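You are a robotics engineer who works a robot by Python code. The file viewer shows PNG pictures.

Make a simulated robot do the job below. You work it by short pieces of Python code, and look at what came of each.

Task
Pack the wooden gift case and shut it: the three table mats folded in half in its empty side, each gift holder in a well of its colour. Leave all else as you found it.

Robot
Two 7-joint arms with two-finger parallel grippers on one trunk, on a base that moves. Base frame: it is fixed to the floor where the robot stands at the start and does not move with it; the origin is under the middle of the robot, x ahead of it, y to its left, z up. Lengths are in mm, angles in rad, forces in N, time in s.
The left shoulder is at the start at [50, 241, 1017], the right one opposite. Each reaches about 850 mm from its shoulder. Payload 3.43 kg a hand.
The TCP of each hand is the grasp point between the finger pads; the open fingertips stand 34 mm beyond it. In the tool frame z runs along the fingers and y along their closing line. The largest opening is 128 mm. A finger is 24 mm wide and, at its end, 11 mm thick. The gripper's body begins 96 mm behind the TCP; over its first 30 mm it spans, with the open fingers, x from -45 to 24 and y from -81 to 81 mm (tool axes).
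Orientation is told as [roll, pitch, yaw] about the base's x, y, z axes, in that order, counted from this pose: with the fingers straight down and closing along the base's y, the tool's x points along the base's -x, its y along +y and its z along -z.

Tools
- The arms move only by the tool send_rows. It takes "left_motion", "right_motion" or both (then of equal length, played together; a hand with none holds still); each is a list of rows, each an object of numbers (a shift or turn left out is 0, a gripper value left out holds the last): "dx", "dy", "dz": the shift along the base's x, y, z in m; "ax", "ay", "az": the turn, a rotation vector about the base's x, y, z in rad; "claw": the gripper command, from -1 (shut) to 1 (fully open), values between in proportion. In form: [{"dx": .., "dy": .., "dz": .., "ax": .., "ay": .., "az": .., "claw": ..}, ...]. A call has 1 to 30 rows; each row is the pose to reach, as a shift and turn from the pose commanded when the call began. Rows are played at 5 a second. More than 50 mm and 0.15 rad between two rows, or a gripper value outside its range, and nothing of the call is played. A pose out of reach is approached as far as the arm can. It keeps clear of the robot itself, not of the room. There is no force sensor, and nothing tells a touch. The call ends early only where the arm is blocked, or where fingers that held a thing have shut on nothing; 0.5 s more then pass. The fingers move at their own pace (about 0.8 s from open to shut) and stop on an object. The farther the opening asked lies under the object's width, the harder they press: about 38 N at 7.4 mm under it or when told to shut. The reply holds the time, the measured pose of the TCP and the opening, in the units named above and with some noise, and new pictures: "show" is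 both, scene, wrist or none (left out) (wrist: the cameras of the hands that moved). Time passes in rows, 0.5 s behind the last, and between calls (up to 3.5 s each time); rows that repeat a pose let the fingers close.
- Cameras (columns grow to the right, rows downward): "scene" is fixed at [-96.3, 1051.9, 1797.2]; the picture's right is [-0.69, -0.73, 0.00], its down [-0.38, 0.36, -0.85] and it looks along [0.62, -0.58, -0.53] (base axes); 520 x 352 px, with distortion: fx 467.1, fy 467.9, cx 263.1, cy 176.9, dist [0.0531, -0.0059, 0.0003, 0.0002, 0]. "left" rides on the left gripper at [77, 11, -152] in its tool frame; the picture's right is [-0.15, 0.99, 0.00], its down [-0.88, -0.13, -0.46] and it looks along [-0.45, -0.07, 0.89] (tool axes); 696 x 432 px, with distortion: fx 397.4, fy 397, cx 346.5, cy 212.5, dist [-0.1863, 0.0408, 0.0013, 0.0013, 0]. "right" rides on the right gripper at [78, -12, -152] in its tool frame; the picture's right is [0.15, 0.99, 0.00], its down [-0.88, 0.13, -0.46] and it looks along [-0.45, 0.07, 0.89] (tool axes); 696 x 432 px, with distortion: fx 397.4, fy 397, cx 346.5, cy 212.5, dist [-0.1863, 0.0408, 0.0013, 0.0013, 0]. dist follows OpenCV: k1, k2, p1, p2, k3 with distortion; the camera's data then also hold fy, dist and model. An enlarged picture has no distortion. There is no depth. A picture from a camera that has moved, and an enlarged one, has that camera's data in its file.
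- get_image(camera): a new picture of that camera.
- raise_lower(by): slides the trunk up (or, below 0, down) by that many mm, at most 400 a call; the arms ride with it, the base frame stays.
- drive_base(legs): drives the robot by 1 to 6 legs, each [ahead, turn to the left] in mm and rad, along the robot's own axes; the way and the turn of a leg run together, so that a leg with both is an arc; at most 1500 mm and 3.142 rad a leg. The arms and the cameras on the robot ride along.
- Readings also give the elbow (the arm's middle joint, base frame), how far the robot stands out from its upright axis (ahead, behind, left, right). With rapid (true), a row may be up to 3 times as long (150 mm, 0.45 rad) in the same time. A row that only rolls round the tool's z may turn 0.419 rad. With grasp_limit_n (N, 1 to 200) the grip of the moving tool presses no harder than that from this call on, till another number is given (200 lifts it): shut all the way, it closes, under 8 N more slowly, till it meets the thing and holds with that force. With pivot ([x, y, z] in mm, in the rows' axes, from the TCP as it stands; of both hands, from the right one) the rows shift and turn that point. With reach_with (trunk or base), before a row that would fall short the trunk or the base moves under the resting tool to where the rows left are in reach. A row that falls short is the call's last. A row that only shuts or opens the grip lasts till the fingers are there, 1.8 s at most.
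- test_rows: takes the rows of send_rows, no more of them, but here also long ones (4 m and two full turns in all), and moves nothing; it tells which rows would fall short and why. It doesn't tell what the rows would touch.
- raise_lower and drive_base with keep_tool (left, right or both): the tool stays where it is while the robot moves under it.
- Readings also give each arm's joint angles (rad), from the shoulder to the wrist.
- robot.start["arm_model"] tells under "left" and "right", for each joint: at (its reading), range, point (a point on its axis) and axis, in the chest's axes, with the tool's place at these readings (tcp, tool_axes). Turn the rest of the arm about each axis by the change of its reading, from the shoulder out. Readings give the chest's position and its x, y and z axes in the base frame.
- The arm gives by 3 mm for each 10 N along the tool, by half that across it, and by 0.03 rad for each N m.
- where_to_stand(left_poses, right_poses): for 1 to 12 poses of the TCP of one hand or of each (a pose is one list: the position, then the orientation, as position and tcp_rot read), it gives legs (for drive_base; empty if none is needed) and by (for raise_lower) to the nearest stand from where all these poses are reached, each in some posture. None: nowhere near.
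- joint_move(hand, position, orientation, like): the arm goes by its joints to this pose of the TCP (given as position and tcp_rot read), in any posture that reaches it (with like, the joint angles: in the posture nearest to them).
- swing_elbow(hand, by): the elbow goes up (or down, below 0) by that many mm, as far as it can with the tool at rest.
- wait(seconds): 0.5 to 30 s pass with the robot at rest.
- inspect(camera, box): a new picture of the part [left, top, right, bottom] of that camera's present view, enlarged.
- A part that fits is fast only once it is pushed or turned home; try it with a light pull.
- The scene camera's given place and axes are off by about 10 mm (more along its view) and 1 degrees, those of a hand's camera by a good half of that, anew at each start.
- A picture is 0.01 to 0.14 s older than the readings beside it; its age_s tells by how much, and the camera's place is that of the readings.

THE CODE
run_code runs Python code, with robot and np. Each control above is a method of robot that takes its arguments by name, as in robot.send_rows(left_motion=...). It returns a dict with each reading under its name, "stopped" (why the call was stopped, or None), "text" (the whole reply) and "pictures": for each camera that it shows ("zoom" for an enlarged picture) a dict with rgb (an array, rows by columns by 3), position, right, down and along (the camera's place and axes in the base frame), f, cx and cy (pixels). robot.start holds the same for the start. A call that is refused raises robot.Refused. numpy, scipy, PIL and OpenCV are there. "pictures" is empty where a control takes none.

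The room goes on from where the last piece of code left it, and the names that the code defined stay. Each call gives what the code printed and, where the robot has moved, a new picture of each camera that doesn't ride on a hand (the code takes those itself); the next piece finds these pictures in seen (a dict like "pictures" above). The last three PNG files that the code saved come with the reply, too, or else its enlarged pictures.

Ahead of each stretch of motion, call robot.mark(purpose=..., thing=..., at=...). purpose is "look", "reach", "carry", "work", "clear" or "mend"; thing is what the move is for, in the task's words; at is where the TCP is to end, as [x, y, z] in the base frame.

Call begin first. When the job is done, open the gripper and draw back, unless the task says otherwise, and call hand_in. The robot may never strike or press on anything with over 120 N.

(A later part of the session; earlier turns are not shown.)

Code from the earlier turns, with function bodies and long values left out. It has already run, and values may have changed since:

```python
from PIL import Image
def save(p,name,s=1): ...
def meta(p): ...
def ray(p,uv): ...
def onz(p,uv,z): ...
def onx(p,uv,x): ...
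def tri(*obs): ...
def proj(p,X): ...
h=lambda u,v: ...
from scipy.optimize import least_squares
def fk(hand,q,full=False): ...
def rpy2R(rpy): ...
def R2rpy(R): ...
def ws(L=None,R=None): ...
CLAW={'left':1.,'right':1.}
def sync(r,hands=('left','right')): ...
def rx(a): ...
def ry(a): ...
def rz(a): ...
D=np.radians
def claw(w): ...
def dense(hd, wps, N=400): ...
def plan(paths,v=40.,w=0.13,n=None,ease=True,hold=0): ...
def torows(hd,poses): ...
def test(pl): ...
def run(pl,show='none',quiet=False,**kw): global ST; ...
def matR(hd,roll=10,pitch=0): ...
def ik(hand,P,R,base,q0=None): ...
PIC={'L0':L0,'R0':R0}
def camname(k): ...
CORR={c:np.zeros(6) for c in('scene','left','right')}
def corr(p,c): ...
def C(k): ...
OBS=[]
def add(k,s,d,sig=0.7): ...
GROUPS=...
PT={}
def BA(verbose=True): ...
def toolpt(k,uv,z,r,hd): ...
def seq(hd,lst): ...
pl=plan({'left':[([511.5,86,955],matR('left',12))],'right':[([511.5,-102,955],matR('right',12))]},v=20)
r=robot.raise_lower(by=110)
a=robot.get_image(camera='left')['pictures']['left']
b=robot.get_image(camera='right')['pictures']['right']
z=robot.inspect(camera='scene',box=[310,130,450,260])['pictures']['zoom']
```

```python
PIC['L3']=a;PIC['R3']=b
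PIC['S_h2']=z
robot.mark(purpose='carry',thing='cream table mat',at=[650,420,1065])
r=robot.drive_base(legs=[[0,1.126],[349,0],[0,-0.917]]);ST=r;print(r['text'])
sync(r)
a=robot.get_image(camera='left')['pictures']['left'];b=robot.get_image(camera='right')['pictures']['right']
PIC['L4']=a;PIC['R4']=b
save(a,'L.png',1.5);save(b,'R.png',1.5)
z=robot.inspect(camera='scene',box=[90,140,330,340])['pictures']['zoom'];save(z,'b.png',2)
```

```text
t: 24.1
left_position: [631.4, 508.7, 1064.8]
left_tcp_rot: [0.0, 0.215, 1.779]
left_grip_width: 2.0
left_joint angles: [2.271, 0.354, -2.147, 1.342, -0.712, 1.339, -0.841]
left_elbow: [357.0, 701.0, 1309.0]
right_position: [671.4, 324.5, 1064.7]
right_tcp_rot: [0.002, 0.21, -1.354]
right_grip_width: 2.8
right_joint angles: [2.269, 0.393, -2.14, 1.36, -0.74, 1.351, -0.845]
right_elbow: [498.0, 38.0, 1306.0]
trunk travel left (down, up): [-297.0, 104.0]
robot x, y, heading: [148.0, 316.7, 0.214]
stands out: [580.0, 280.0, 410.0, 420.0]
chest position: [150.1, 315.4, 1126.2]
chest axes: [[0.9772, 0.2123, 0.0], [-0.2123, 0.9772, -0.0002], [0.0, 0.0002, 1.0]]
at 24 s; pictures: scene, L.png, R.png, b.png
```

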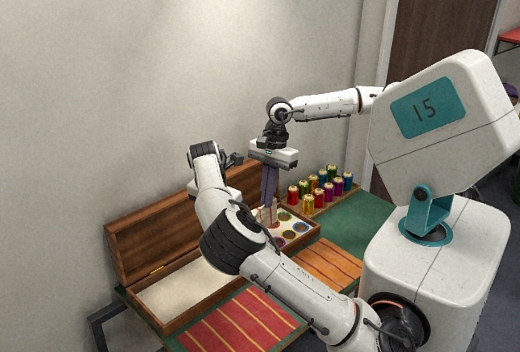

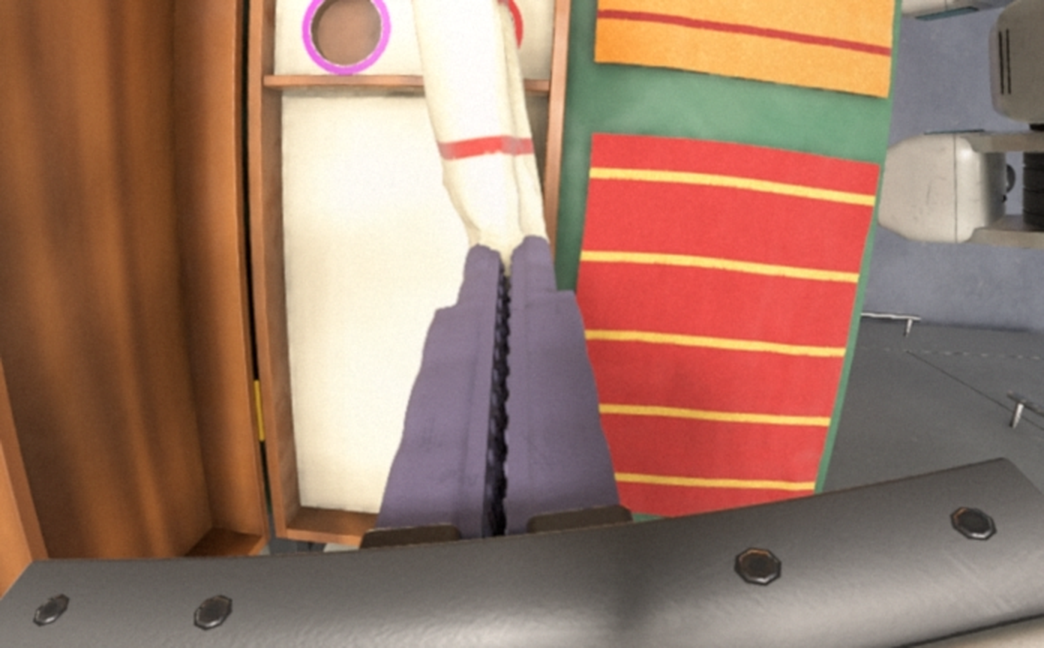

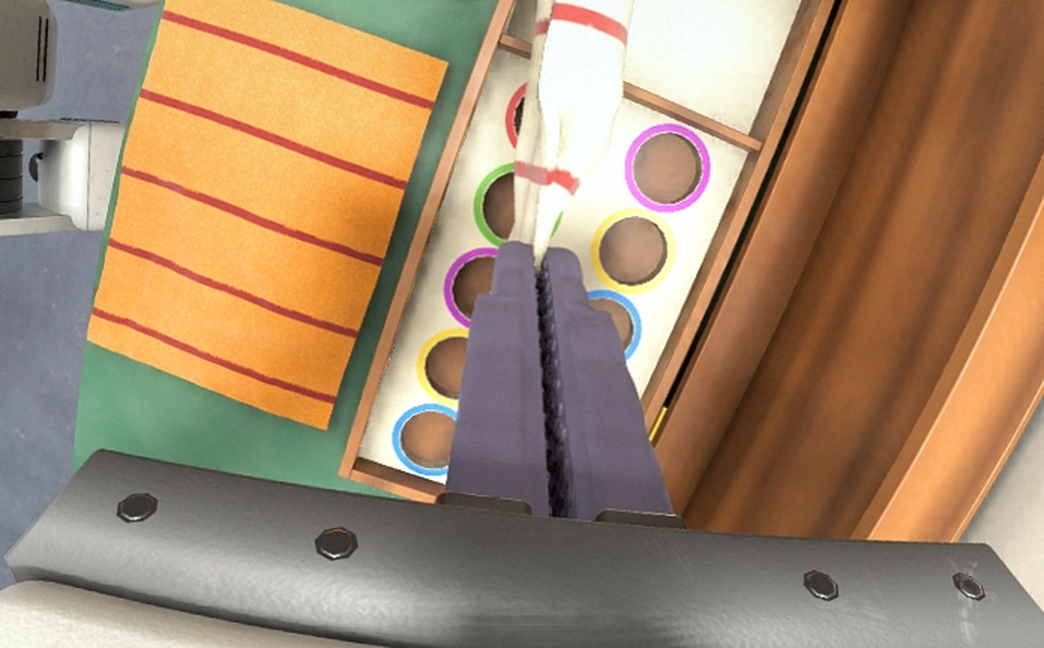

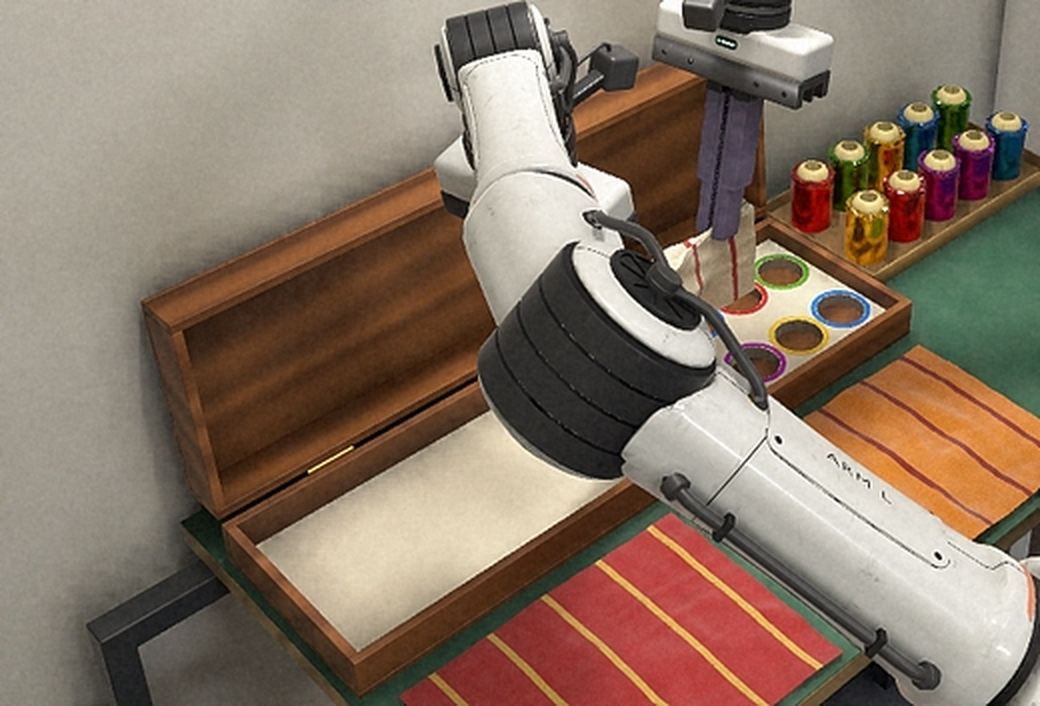

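```python
add('L4',1.5,dict(rFM=(592,133),rNM=(879,163),oFP=(596,62),oNP=(886,97),wB4=(346,30),divB=(264,81),r1f=(590,173),r2f=(580,257),r1n=(875,200),r2n=(857,278),r3n=(843,352),kBLo=(278,538),kBLi=(287,528),fBR=(283,95)),1)
add('R4',1.5,dict(oFP=(449,62),oFM=(327,430),oNM=(87,339),wB4=(668,168),wB3=(633,251),divB=(757,146),kFRo=(339,475)),.8)
add('S_case',2,dict(kBLo=(185,386),kBLi=(206,390),divB=(696,115),fBR=(693,160),kFLo=(400,609),kFLi=(402,592)),1.5)
add('S_m3',2,dict(rFM=(631,205),rNM=(979,487),rFP=(80,578),r1f=(587,236),r2f=(482,304),r1n=(932,521),r2n=(826,603),r3n=(719,689)),1)
add('S_m2',2,dict(oFM=(556,87),oFP=(139,366)),1)
add('S_wells',2,dict(wB4=(273,442),wB3=(377,381),kFRo=(958,273)),1)
GROUPS=[GROUPS[0],(['wB0','wF4','wB4','wB3'],.1),GROUPS[2],(['kBLo','kBLi','divB','kFLo','kFLi','kFRo'],.3),(['rFM','rNM','rFP','r1f','r2f','r1n','r2n','r3n'],1)]
PRIOR={'s3n':(2,861,1.),'s3f':(2,861,1.)}
def BA(verbose=True):
    names=sorted({o[1] for o in OBS});ix={n:i for i,n in enumerate(names)}
    X0=[]
    for n in names:
        ob=[(C(o[0]),o[2]) for o in OBS if o[1]==n]
        X0.append(PT[n] if n in PT else (tri(*ob)[0] if len(ob)>1 else onz(*ob[0],890)))
    cams=['scene','left','right'];pri=np.array([[8,8,14,14,14,14],[4,4,4,7,7,7],[4,4,4,7,7,7]],float)
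    keys=sorted({o[0] for o in OBS});by={k:[o for o in OBS if o[0]==k] for k in keys}
    hk=[k for k in keys if k[0]!='S']
    def f(x,det=False):
        cc=x[:18].reshape(3,6);ee=x[18:18+6*len(hk)].reshape(-1,6);X=x[18+6*len(hk):].reshape(-1,3);res=[(cc/pri).ravel(),(ee/[.4,.4,.4,1.2,1.2,1.2]).ravel()];dd={}
        for k in keys:
            c=cc[cams.index(camname(k))]+(ee[hk.index(k)] if k in hk else 0)
            p=corr(PIC[k],c);ob=by[k]
            e=proj(p,X[[ix[o[1]] for o in ob]])-np.array([o[2] for o in ob]);dd[k]=e
            res.append((e/np.array([o[3] for o in ob])[:,None]).ravel())
        for g,s in GROUPS:
            z=X[[ix[n] for n in g if n in ix],2];res.append((z-z.mean())/s)
        res.append(np.array([(X[ix[n],a]-v)/s for n,(a,v,s) in PRIOR.items()]))
        return dd if det else np.concatenate(res)
    s=least_squares(f,np.r_[np.array([CORR[c] for c in cams]).ravel(),np.zeros(6*len(hk)),np.array(X0).ravel()],loss='soft_l1',f_scale=2,max_nfev=25)
    sd=np.sqrt(np.diag(np.linalg.pinv(s.jac.T@s.jac)));o=18+6*len(hk)
    for i,c in enumerate(cams): CORR[c]=s.x[6*i:6*i+6];print(c,CORR[c],'sd',sd[6*i:6*i+6])
    for n,i in ix.items():
        PT[n]=s.x[o+3*i:o+3*i+3]
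        if verbose is True or (verbose and n[0] in verbose): print(n,PT[n],sd[o+3*i:o+3*i+3])
    for k,e in f(s.x,True).items(): print(k,'rms %.2f max %.2f'%(np.sqrt((e**2).mean()),np.abs(e).max()),end='; ')
    print()
BA('cdfhkorw')
print('divider +y face', onz(C('L4'),(400/1.5,88/1.5),PT['divB'][2]),'floor BL',onz(C('L4'),(300/1.5,506/1.5),PT['fBR'][2]))
Ld=C('S_lid')
for n,q in dict(rim_top_L=(150,434),out_top_L=(112,402),rim_bot_L=(215,690)).items():
    o,d=ray(Ld,h(*q));print(n,o+d*(PT['kBLo'][1]-o[1])/d[1])
for n,q in dict(rim_top_R=(934,62),out_top_R=(889,42),rim_bot_R=(941,281)).items():
    o,d=ray(Ld,h(*q));print(n,o+d*(PT['kFRo'][1]-o[1])/d[1])
```

```text
scene [ -5.4   7.6   3.8 -10.6  -4.2  -6. ] sd [3.9 4.1 2.8 2.9 2.7 2.3]
left [ 2.4 -0.5 10.9  0.6 -0.   2.9] sd [1.2 1.1 1.  3.4 3.2 2.3]
right [-5.4 -1.2  1.9  2.   5.8 -7.3] sd [1.  1.  1.  2.9 2.4 1.9]
cFM [ 601.2 -132.9  861.3] [1.1 1.  1. ]
cNM [ 420.3 -132.7  861.5] [0.7 0.6 1. ]
cNP [420.2 117.4 861.9] [0.6 0.6 0.9]
divB [779.9 426.9 894.1] [1.1 0.9 1.5]
fBR [781.3 432.1 866. ] [2.1 1.3 3.7]
hb2 [ 723.4 -111.3  926.6] [1.3 1.  1.2]
hy2 [720.7  92.7 926.6] [1.1 0.9 1.2]
kBLi [779.4 710.7 894. ] [1.4 1.6 1.5]
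kBLo [786.7 718.5 894.1] [1.4 1.5 1.5]
kFLi [620.2 709.9 894.1] [2.  1.7 1.5]
kFLo [613.2 715.4 894.1] [2.  1.7 1.5]
kFRo [618.8 147.1 894.1] [0.9 1.2 1.5]
oFM [599.2 158.1 863.7] [0.9 1.4 1.9]
oFP [598.  406.9 864.2] [0.8 0.7 1.6]
oNM [418.  158.4 865.3] [0.7 0.7 1.1]
oNP [417.8 406.9 863.5] [0.9 0.9 1.5]
r1f [596.  470.3 862.1] [0.9 0.9 1.6]
r1n [416.4 470.7 862.3] [1.  1.  1.6]
r2f [597.4 520.6 861.8] [1.  0.9 1.6]
r2n [418.1 520.7 861.3] [1.  1.  1.6]
r3n [417.7 570.1 861.4] [1.1 1.  1.6]
rFM [596.8 447.2 862. ] [0.9 0.9 1.6]
rFP [594.8 697.2 861.8] [1.5 1.3 1.8]
rNM [416.2 447.7 861.6] [1.  1.  1.5]
wB0 [742.  184.2 877.2] [1.1 1.  1.2]
wB3 [740.1 343.2 877.2] [1.  0.9 1.2]
wB4 [739.8 396.  877.2] [0.9 0.8 1.2]
wF4 [665.6 395.3 877.2] [1.1 1.  1.2]
L0 rms 0.44 max 0.76; L1 rms 0.32 max 0.70; L2 rms 0.22 max 0.45; L4 rms 0.45 max 1.07; R0z rms 0.37 max 0.80; R1 rms 0.35 max 0.61; R2 rms 0.28 max 0.52; R4 rms 0.37 max 1.04; S_case rms 0.65 max 1.25; S_holders rms 0.57 max 0.70; S_m1 rms 0.42 max 1.08; S_m2 rms 0.29 max 0.46; S_m3 rms 0.30 max 0.66; S_wells rms 0.32 max 0.51; 
divider +y face [703.1 430.7 894.1] floor BL [780.3 710.4 866. ]
rim_top_L [ 801.9  718.5 1071.4]
out_top_L [ 844.6  718.5 1067.5]
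rim_bot_L [788.2 718.5 899.8]
rim_top_R [ 810.5  147.1 1068.2]
out_top_R [ 853.8  147.1 1065.7]
rim_bot_R [798.6 147.1 896.8]
at 24 s; pictures: none, as the robot has not moved
```

```python
p=C('S_h2');print('hang',onx(p,h(404,502),512),onx(p,h(416,350),512),onx(p,h(460,367),500))
def two(F,pitch,yaw=0.01,c=None,sep=188,roll=12):
    G=rz(yaw)@ry(-D(pitch));out={}
    for hd,s in(('left',1),('right',-1)):
        R=G@matR(hd,roll);out[hd]=(np.array(F,float)+G@np.array([0,s*sep/2,34*np.cos(D(roll))]),R,c)
    return out
def path2(lst): return {hd:[w[hd] for w in lst] for hd in('left','right')}
robot.mark(purpose='carry',thing='cream table mat',at=[750,570,990])
pl=plan(path2([two([705,520,1010],14,0.07),two([762,570.5,958],25)]),v=30,w=.09)
print(len(pl['left']),test(pl))
r=run(pl,show='wrist')
a,b=r['pictures']['left'],r['pictures']['right'];PIC['L5']=a;PIC['R5']=b
save(a,'L.png',1.5);save(b,'R.png',1.5)
z=robot.inspect(camera='scene',box=[100,200,280,340])['pictures']['zoom'];save(z,'b.png',2)
```

```text
hang [512.  109.  944.7] [ 512.   117.6 1047.9] [ 500.    93.  1031.8]
9 every row is in reach
left t 26.7 pos [747.4, 664.2, 988.5] err [ 0.4 -0.2  0.4] rot mrad [ 0.9  4.7 -3.1] w 2.0 q [2.019, 0.578, -2.164, 1.176, -0.972, 0.962, -1.419]
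right t 26.7 pos [748.8, 476.3, 988.2] err [-0.1 -0.1  0.1] rot mrad [-1.7  1.7  2.6] w 2.8 q [2.112, -0.033, -2.232, 1.182, -1.129, 0.897, -0.351]
at 27 s; pictures: scene, L.png, R.png, b.png
```

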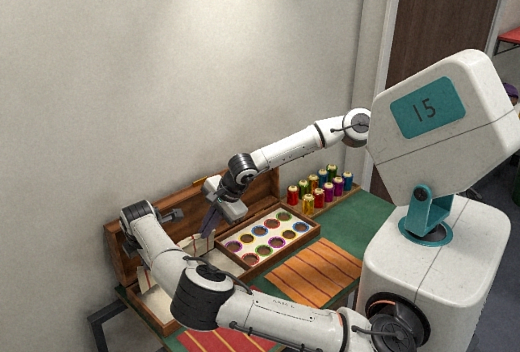

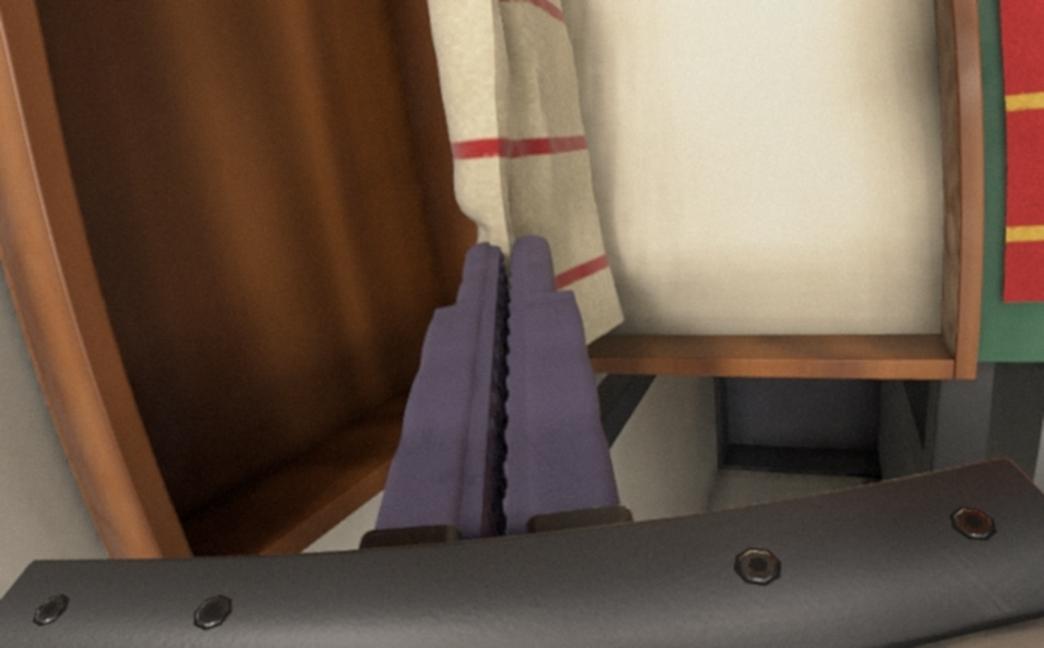

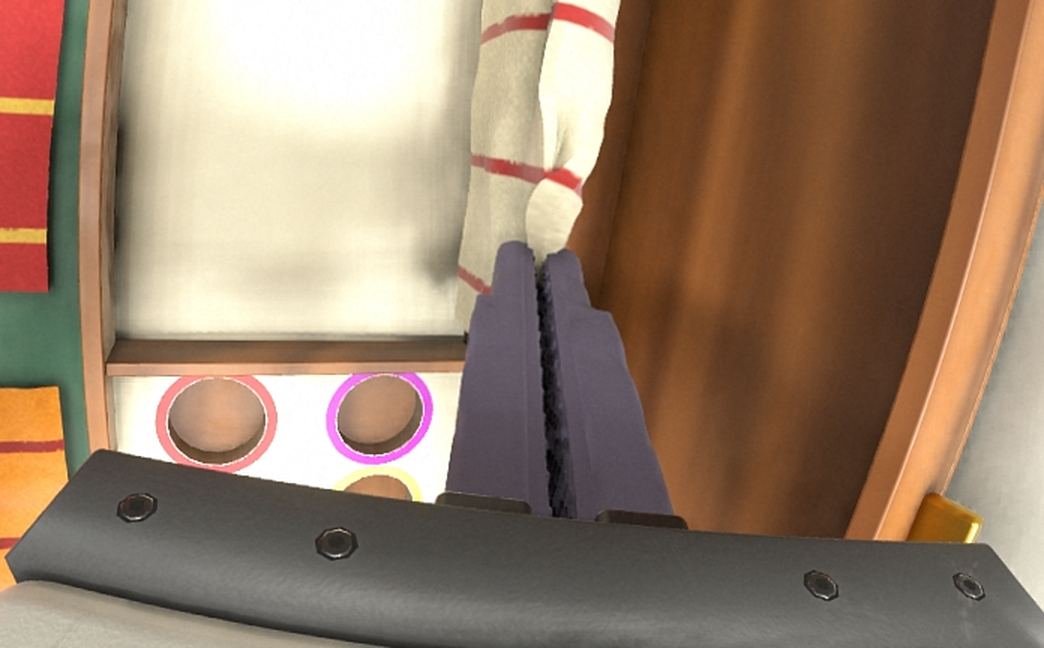

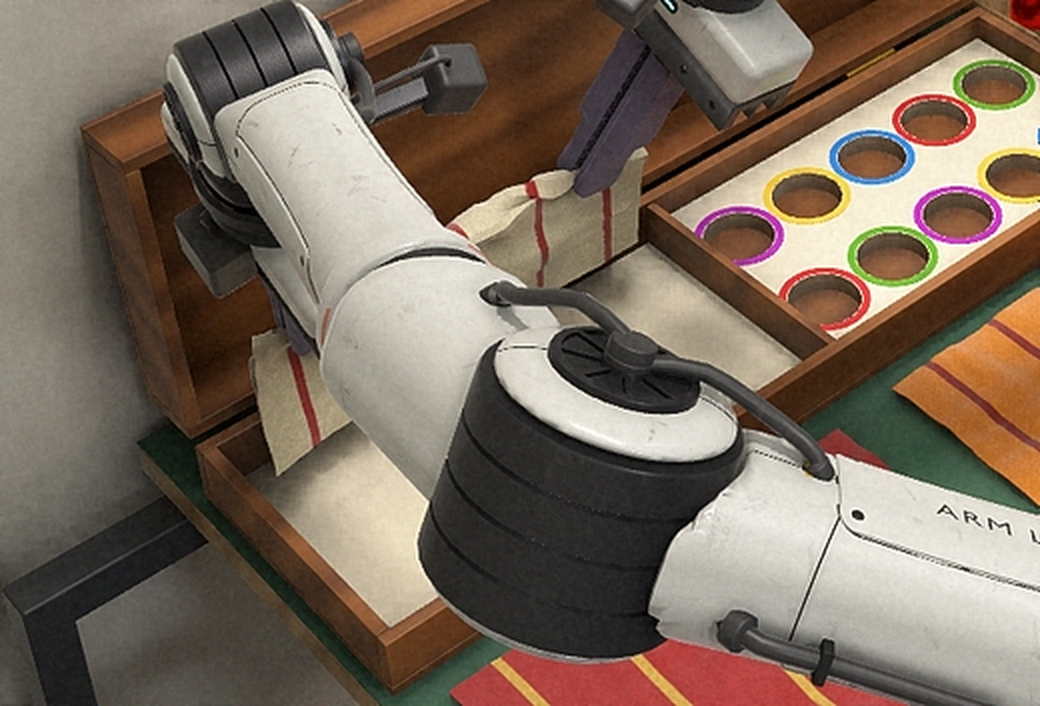

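```python
sc=corr(z,CORR['scene'])
print(tri((C('L5'),(623/1.5,322/1.5)),(sc,h(278,476))))
robot.mark(purpose='carry',thing='cream table mat',at=[668,570,906])
pl=plan(path2([two([746,570.5,936],28),two([716,570.5,905],34),two([688,570.5,880],40)]),v=16,w=.06)
print(len(pl['left']),test(pl))
r=run(pl,show='wrist')
a,b=r['pictures']['left'],r['pictures']['right']
save(a,'L.png',1.5);save(b,'R.png',1.5)
z=robot.inspect(camera='scene',box=[100,200,280,340])['pictures']['zoom'];save(z,'b.png',2)
```

```text
(array([748.8, 695.7, 887.4]), [1.4, 1.4])
9 every row is in reach
left t 29.3 pos [666.0, 663.6, 906.0] err [ 0.3 -0.7  0.5] rot mrad [ 1.2  1.9 -5.3] w 2.0 q [1.922, 1.0, -2.162, 1.84, -1.761, 0.555, -0.892]
right t 29.3 pos [668.1, 475.8, 905.6] err [ 0.5 -0.5  0.1] rot mrad [4.  0.6 3. ] w 2.8 q [2.056, -0.054, -2.224, 1.703, -1.984, 0.918, 0.557]
at 29 s; pictures: scene, L.png, R.png, b.png
```

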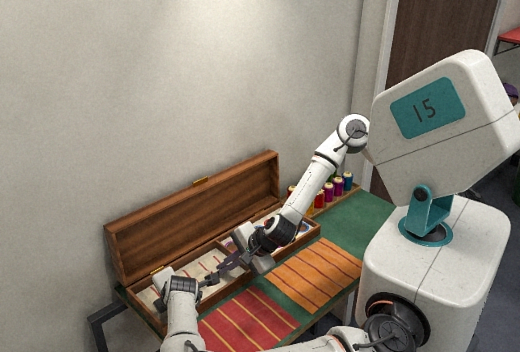

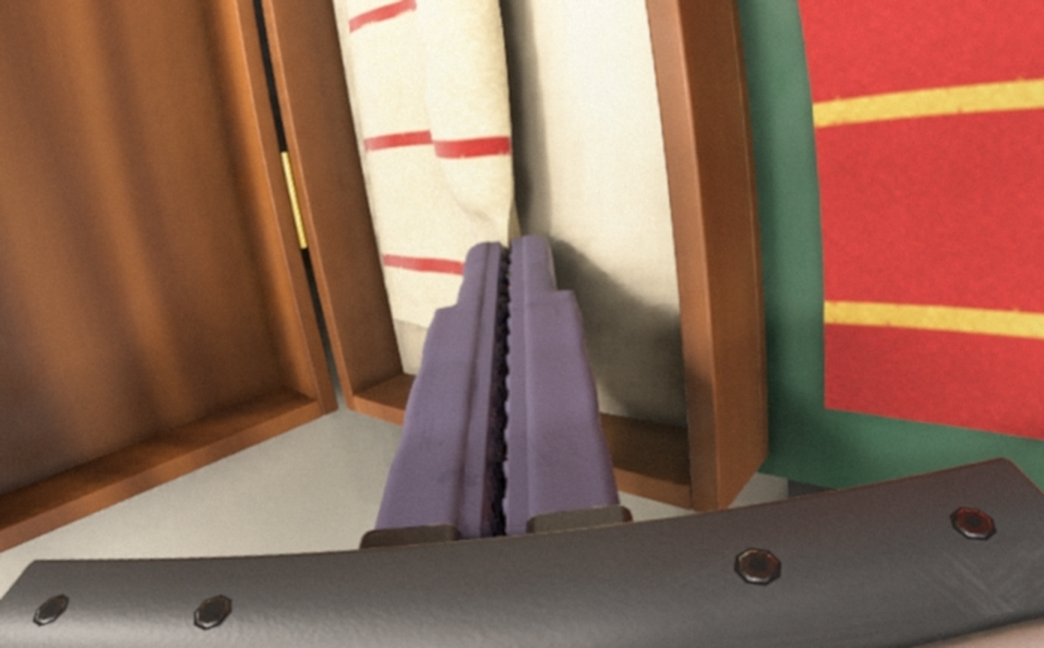

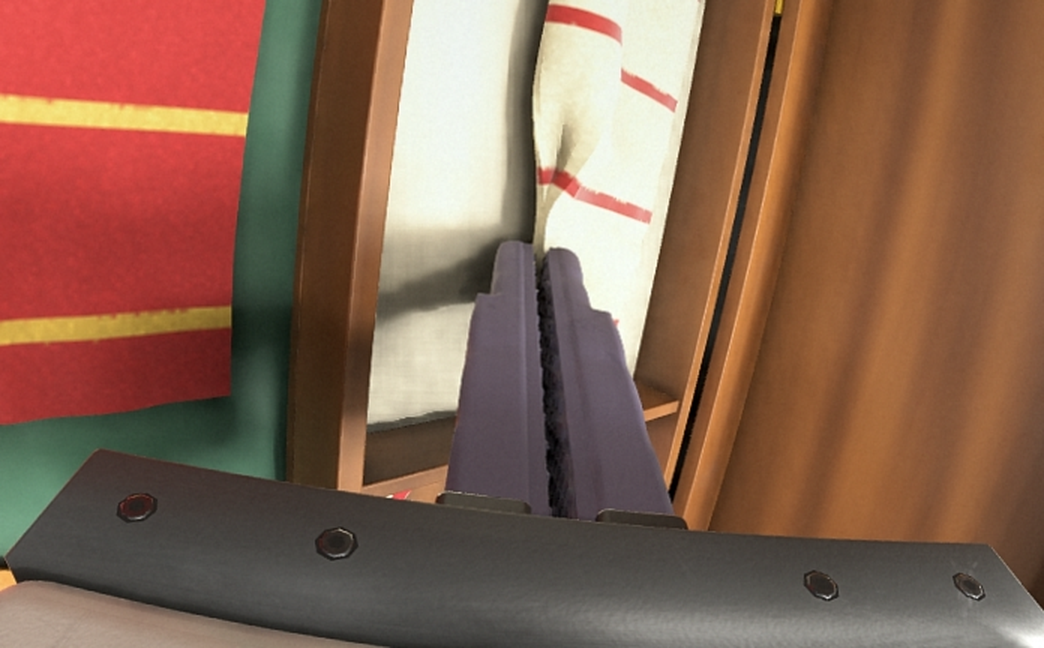

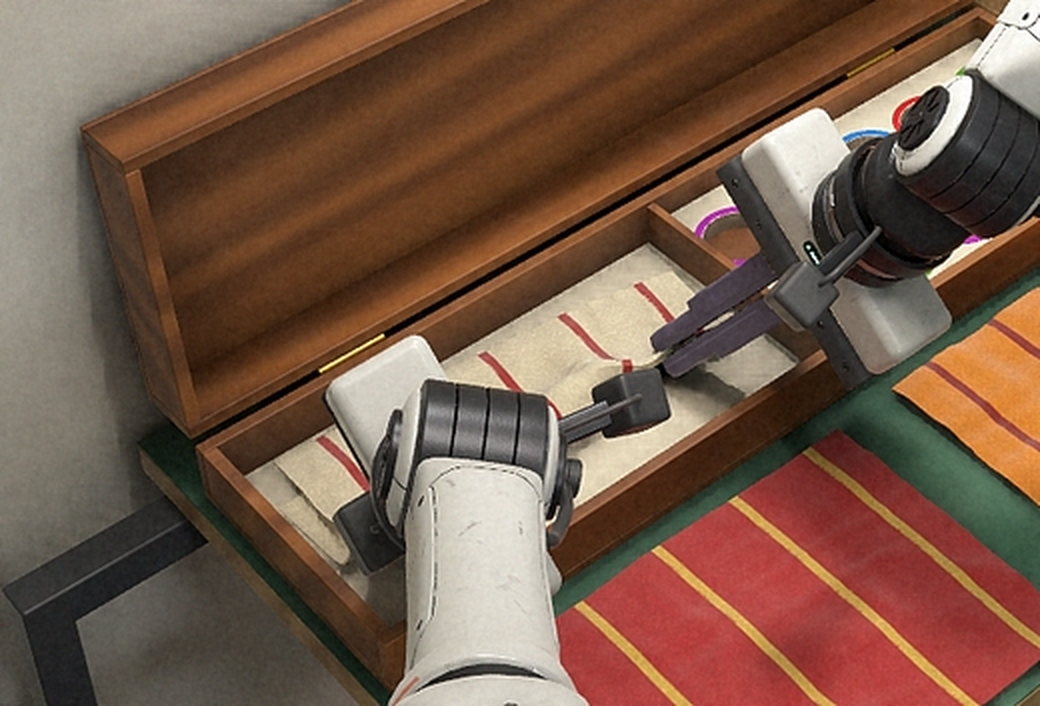

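```python
robot.mark(purpose='clear',thing='cream table mat',at=[640,570,940])
w=two([688,570.5,880],40,c=claw(18));CLAW.update(left=claw(18),right=claw(18))
pl=plan(path2([two([660,570.5,915],38,c=claw(20))]),v=14)
pl={hd:[w[hd]]*2+pl[hd] for hd in pl}
r=run(pl)
robot.mark(purpose='reach',thing='red table mat',at=[506,572,897])
pl=plan(path2([two([585,571,945],20,c=claw(40)),two([506.3,572.5,900],0,0.005,c=claw(51))]),v=35,w=.11)
print(len(pl['left']),test(pl))
r=run(pl,show='wrist')
a,b=r['pictures']['left'],r['pictures']['right'];PIC['L6']=a;PIC['R6']=b
save(a,'L.png',1.5);save(b,'R.png',1.5)
z=robot.inspect(camera='scene',box=[110,220,270,340])['pictures']['zoom'];save(z,'b.png',2)
```

```text
left t 31.7 pos [638.7, 664.0, 941.0] err [ 0.1 -0.3 -0.2] rot mrad [ 0.2 -3.  -3.2] w 18.0 q [2.018, 1.082, -2.133, 1.936, -1.679, 0.686, -0.932]
right t 31.7 pos [639.9, 475.8, 940.8] err [-0.6 -0.5 -0.4] rot mrad [ 0.1 -5.   1.9] w 17.8 q [2.14, -0.028, -2.142, 1.775, -1.869, 0.972, 0.515]
8 every row is in reach
left t 33.8 pos [506.4, 665.9, 933.1] err [ 0.6 -0.6 -0.2] rot mrad [ 3.4  0.  -2.8] w 49.0 q [2.121, 1.045, -2.138, 1.883, -1.157, 1.316, -1.079]
right t 33.8 pos [507.1, 478.4, 933.3] err [ 0.3 -0.1  0. ] rot mrad [ 3.6  0.  -1.2] w 49.0 q [1.983, 0.096, -1.871, 1.728, -1.223, 1.063, 0.164]
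at 34 s; pictures: scene, L.png, R.png, b.png
```

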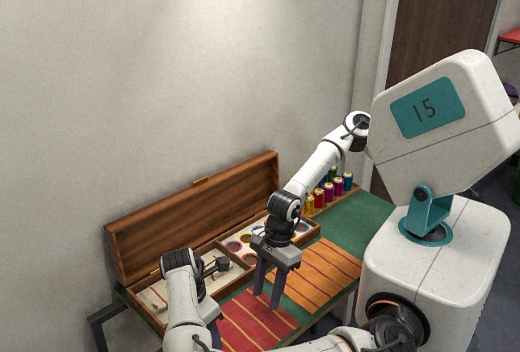

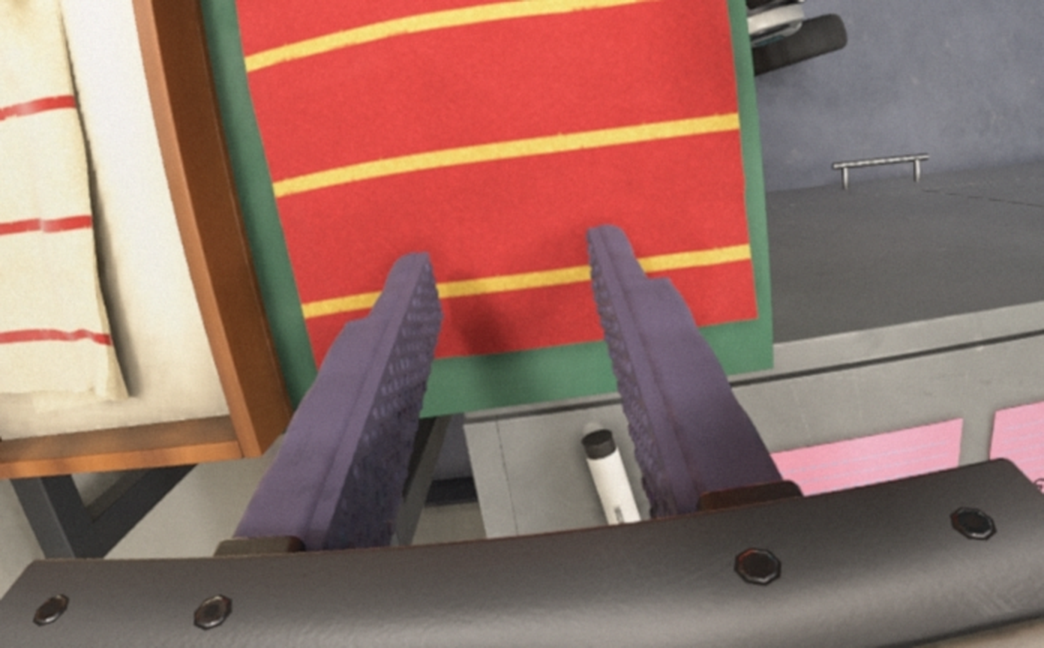

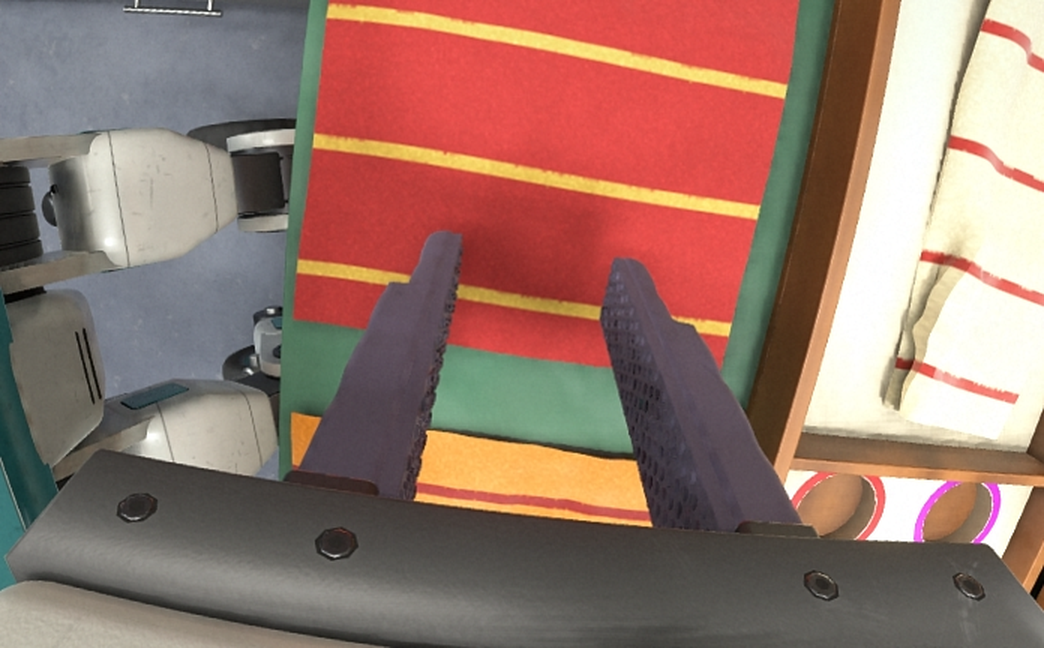

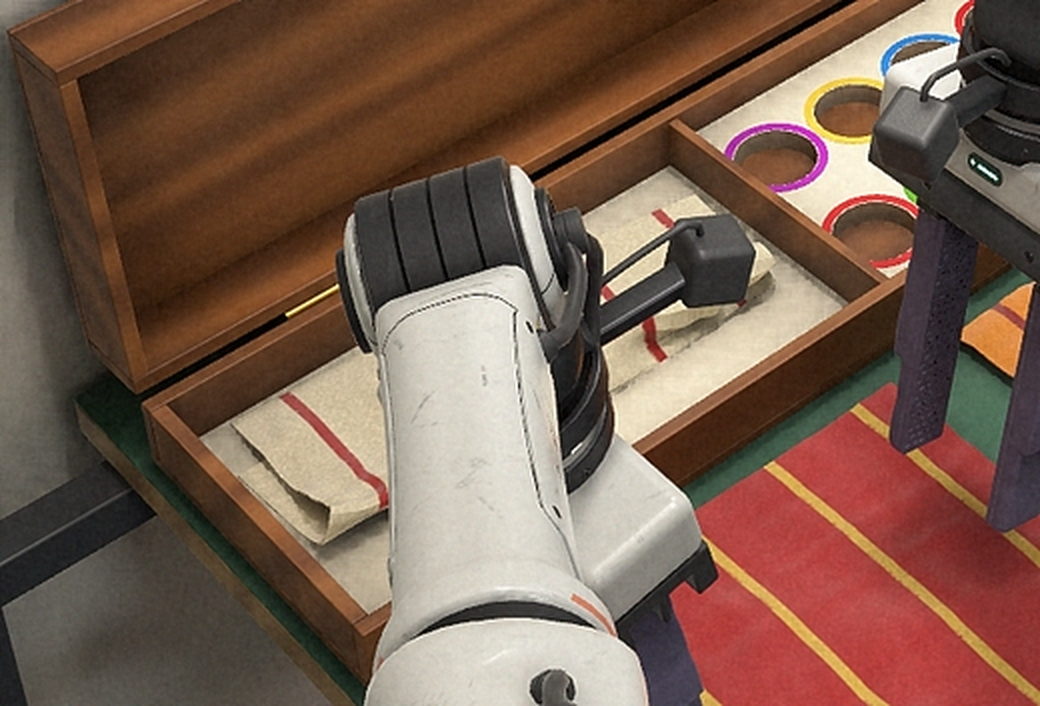

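```python
z1=robot.inspect(camera='scene',box=[125,268,185,315])['pictures']['zoom'];save(z1,'a.png',2)
z2=robot.inspect(camera='right',box=[560,150,696,310])['pictures']['zoom'];save(z2,'b.png',1.5)
z3=robot.inspect(camera='left',box=[0,170,150,310])['pictures']['zoom'];save(z3,'c.png',1.5)
for k,q in (('L6',[(246,64),(274,190),(738,121),(303,311),(750,251),(757,318)]),('R6',[(327,11),(785,91),(314,141),(758,213),(297,267),(730,329),(293,319)])):
    print([onz(C(k),(u/1.5,v/1.5),861.7) for u,v in q])
```

```text
[array([598.3, 570.2, 861.7]), array([596.6, 620.2, 861.7]), array([417.2, 620.6, 861.7]), array([595.7, 669.9, 861.7]), array([416.3, 670.4, 861.7]), array([414.7, 697.9, 861.7])]
[array([417. , 569.9, 861.7]), array([598.3, 569.7, 861.7]), array([418.1, 520. , 861.7]), array([597.5, 519.4, 861.7]), array([415.7, 469.3, 861.7]), array([597. , 469.6, 861.7]), array([415.4, 447.3, 861.7])]
at 34 s; pictures: a.png, b.png, c.png
```

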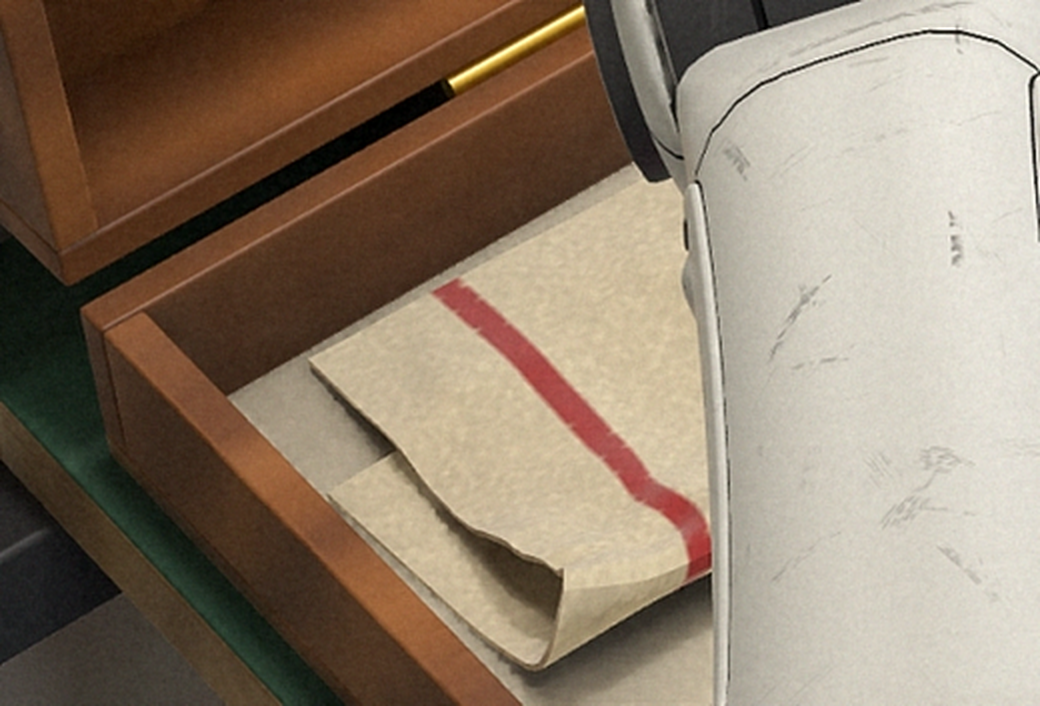

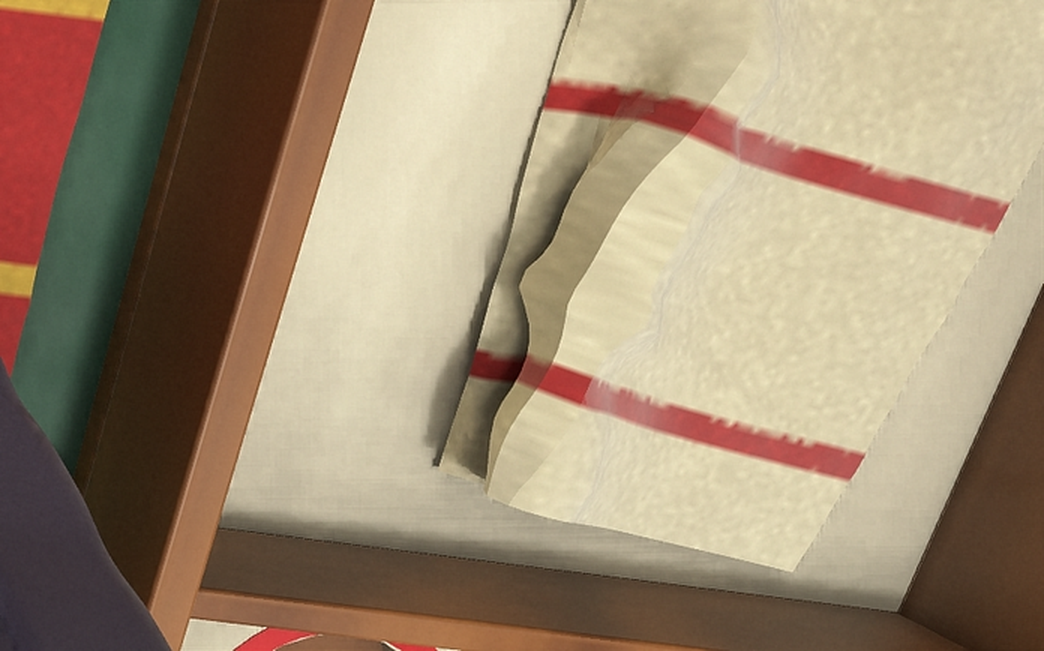

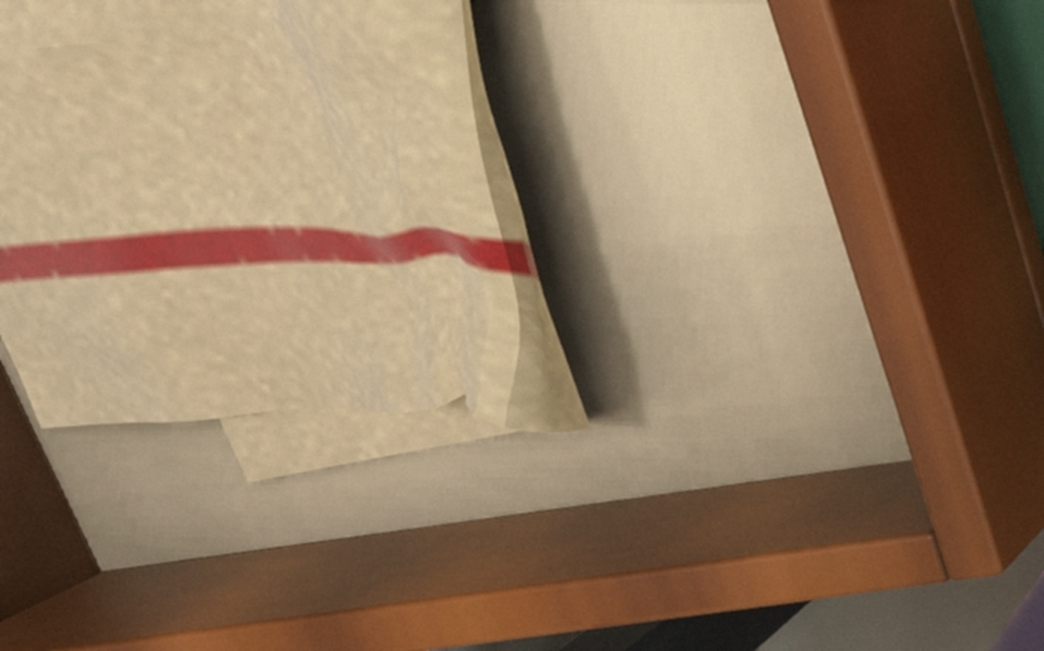

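```python
s1=corr(z1,CORR['scene']);r2=corr(z2,CORR['right']);l3=corr(z3,CORR['left'])
g=lambda u,v:(u/1.5,v/1.5)
print('top corner',tri((s1,h(309,359)),(l3,g(42,428))))
print('bot corner',tri((s1,h(327,495)),(l3,g(247,482))))
print('fold bottom',tri((s1,h(537,670)),(l3,g(588,428))))
print('fold top',tri((s1,h(563,570)),(l3,g(467,396))))
print('right end top corner',onz(r2,g(793,571),868),'fold bottom',onz(r2,g(438,466),868),'fold top',onz(r2,g(487,493),885))
print('stripes',onz(r2,g(858,467),868),onz(r2,g(1002,217),868),onz(r2,g(472,364),868),onz(r2,g(547,94),868))
for k,q in (('L2',[(234,196),(770,115)]),):pass
```

```text
top corner (array([775.5, 684.8, 867.7]), [0.2, 0.2])
bot corner (array([746.9, 698.5, 866.7]), [0.5, 0.5])
fold bottom (array([684.1, 695.2, 871.8]), [0.2, 0.2])
fold top (array([690.8, 684.4, 882.4]), [0.2, 0.2])
right end top corner [754.4 435.9 868. ] fold bottom [678.3 447.  868. ] fold top [674.5 448.9 885. ]
stripes [758.4 458.1 868. ] [765.  507.8 868. ] [678.  467.2 868. ] [674.8 516.4 868. ]
at 34 s; pictures: none, as the robot has not moved
```

```python
pL=dict(C('L2'));pL['position']=pL['position']+[0,0,-3.3];pR=dict(C('R2'));pR['position']=pR['position']+[0,0,-3.7]
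print('left',[onz(pL,g(*q),862) for q in [(247,27),(268,178),(709,124),(295,325),(722,281),(313,394),(731,357)]])
print('right',[onz(pR,g(*q),862) for q in [(787,79),(349,144),(748,221),(331,293),(710,350),(326,354),(694,407)]])
save(PIC['S_h2'],'a.png',2)
im=Image.fromarray(PIC['S_h2']['rgb']).crop((180,130,310,270)).resize((910,980),Image.LANCZOS);im.save('a.png')
```

```text
left [array([584.4, -13.1, 862. ]), array([586.6,  36.4, 862. ]), array([443.9,  41.1, 862. ]), array([588.7,  86.9, 862. ]), array([443.9,  91.9, 862. ]), array([588.4, 112.6, 862. ]), array([442.2, 118.7, 862. ])]
right [array([585.8, -14.7, 862. ]), array([445.6, -59.7, 862. ]), array([582. , -64.4, 862. ]), array([ 444.2, -110.2,  862. ]), array([ 579. , -111.8,  862. ]), array([ 443.9, -132.5,  862. ]), array([ 578.3, -134.2,  862. ])]
at 34 s; pictures: a.png
```

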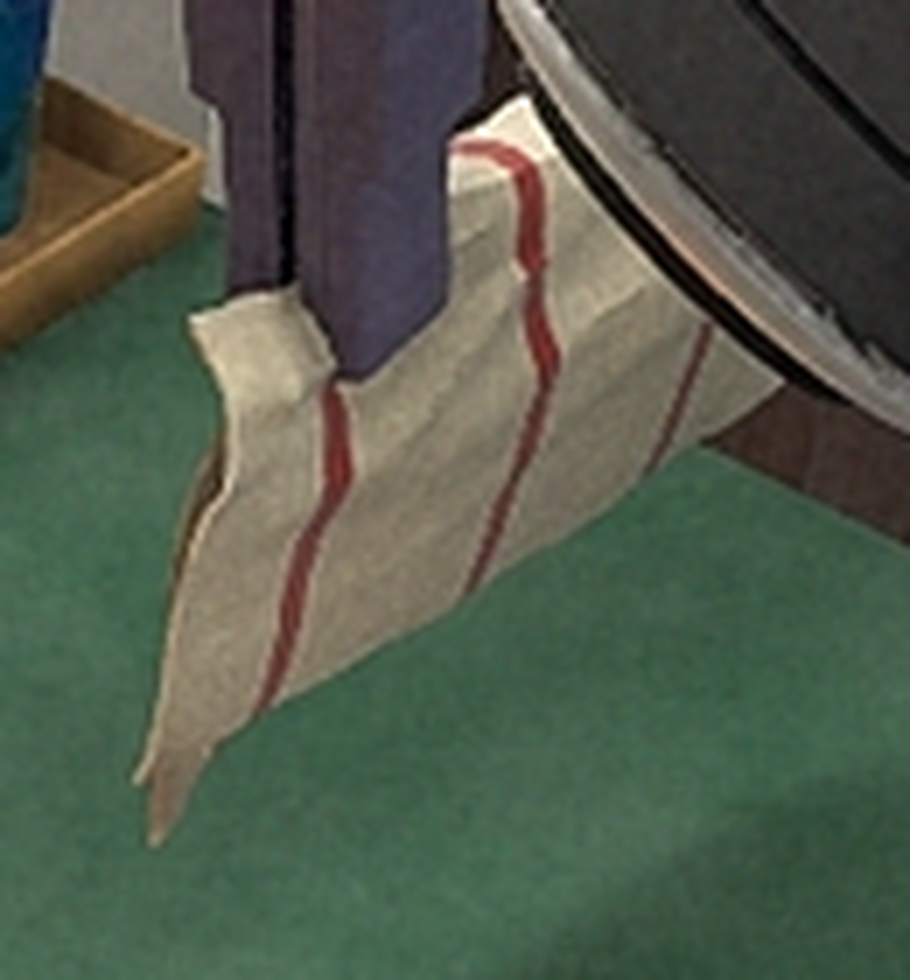

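```python
def one(hd,F,pitch,roll=12,yaw=0.01,c=None):
    R=rz(yaw)@matR(hd,roll,pitch);return (np.array(F,float)-34*R[:,2],R,c)
robot.mark(purpose='mend',thing='cream table mat',at=[712,662,903])
pl=plan({'left':[one('left',[590,660,928],10,c=claw(20)),one('left',[690,657,915],20,c=-1),one('left',[724,655,871.5],20,c=-1)]},v=30)
print(len(pl['left']),test(pl))
r=run(pl,show='wrist')
save(r['pictures']['left'],'L.png',1.5)
z1=robot.inspect(camera='scene',box=[120,245,220,320])['pictures']['zoom'];save(z1,'a.png',2)
```

```text
10 every row is in reach
left t 36.0 pos [712.3, 661.2, 905.2] err [-0.3 -0.8  2.4] rot mrad [-0.3  0.2  1.7] w 0.0 q [1.833, 0.679, -2.028, 1.312, -1.196, 0.953, -1.295]
at 36 s; pictures: scene, L.png, a.png
```

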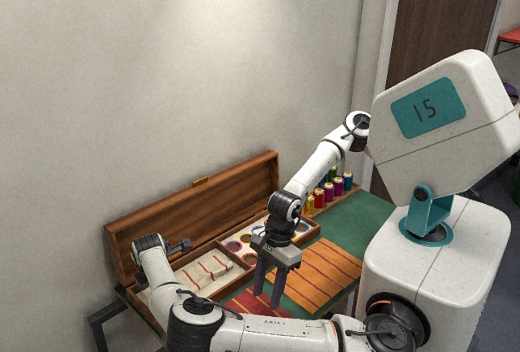

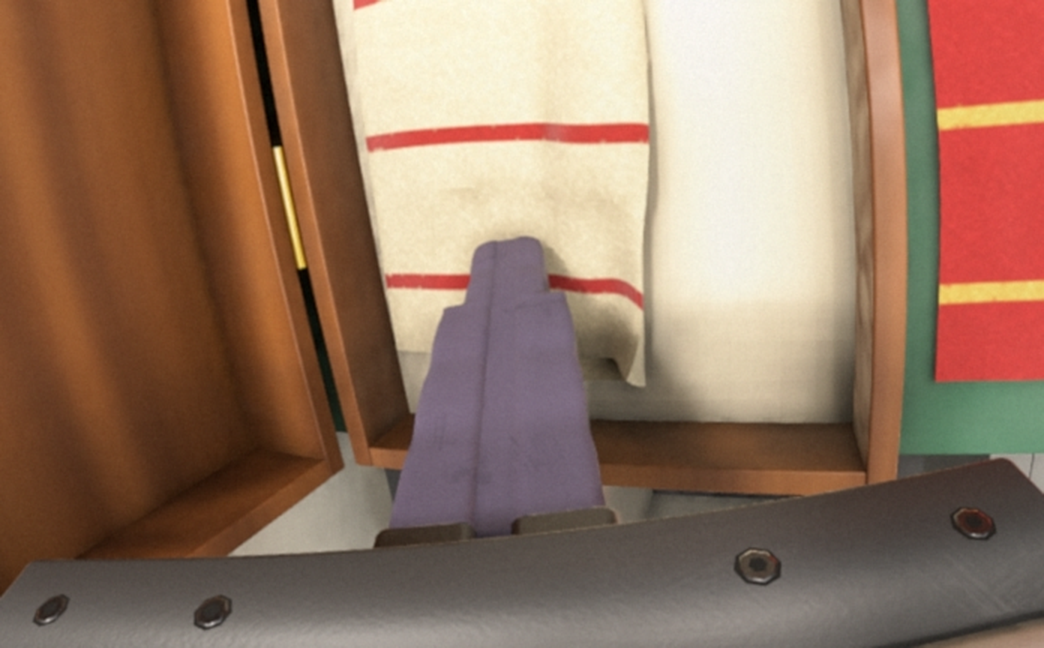

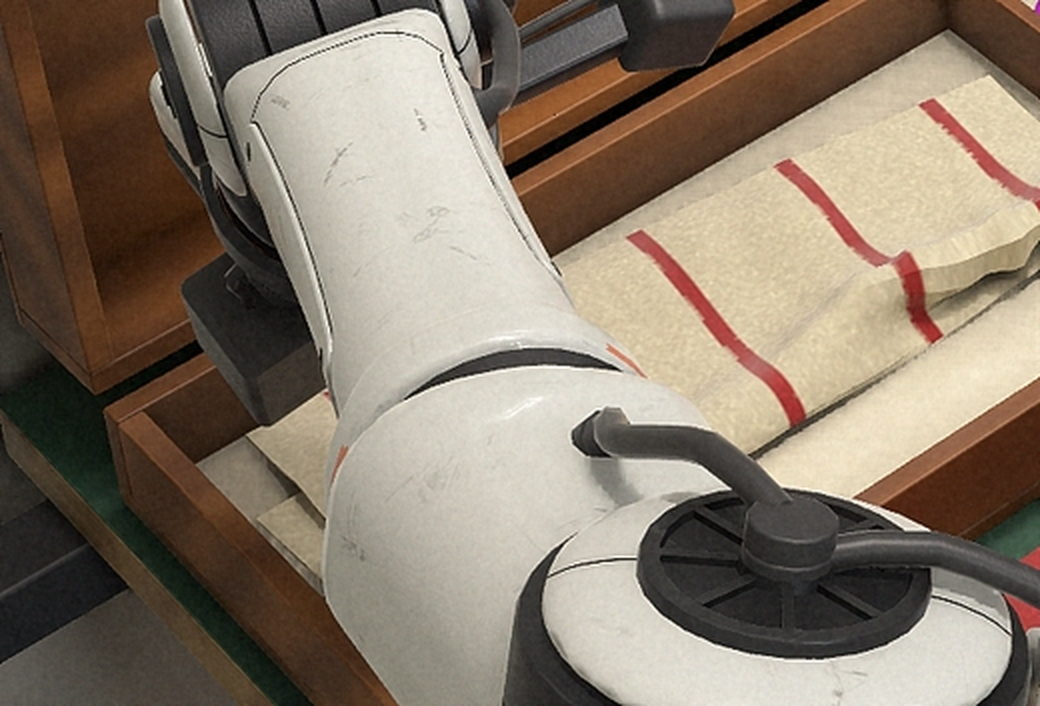

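```python
pl=plan({'left':[one('left',[722,655.6,872.9],20),one('left',[700,663,872.9],20)]},v=7)
r=run(pl,show='wrist')
save(r['pictures']['left'],'L.png',1.5)
z1=robot.inspect(camera='scene',box=[120,245,220,320])['pictures']['zoom'];save(z1,'a.png',2)
```

```text
left t 37.4 pos [688.9, 669.3, 905.2] err [ 0.3 -0.7  1. ] rot mrad [-0.5 -1.7  3.1] w 0.0 q [1.864, 0.763, -2.047, 1.429, -1.234, 0.941, -1.257]
at 37 s; pictures: scene, L.png, a.png
```

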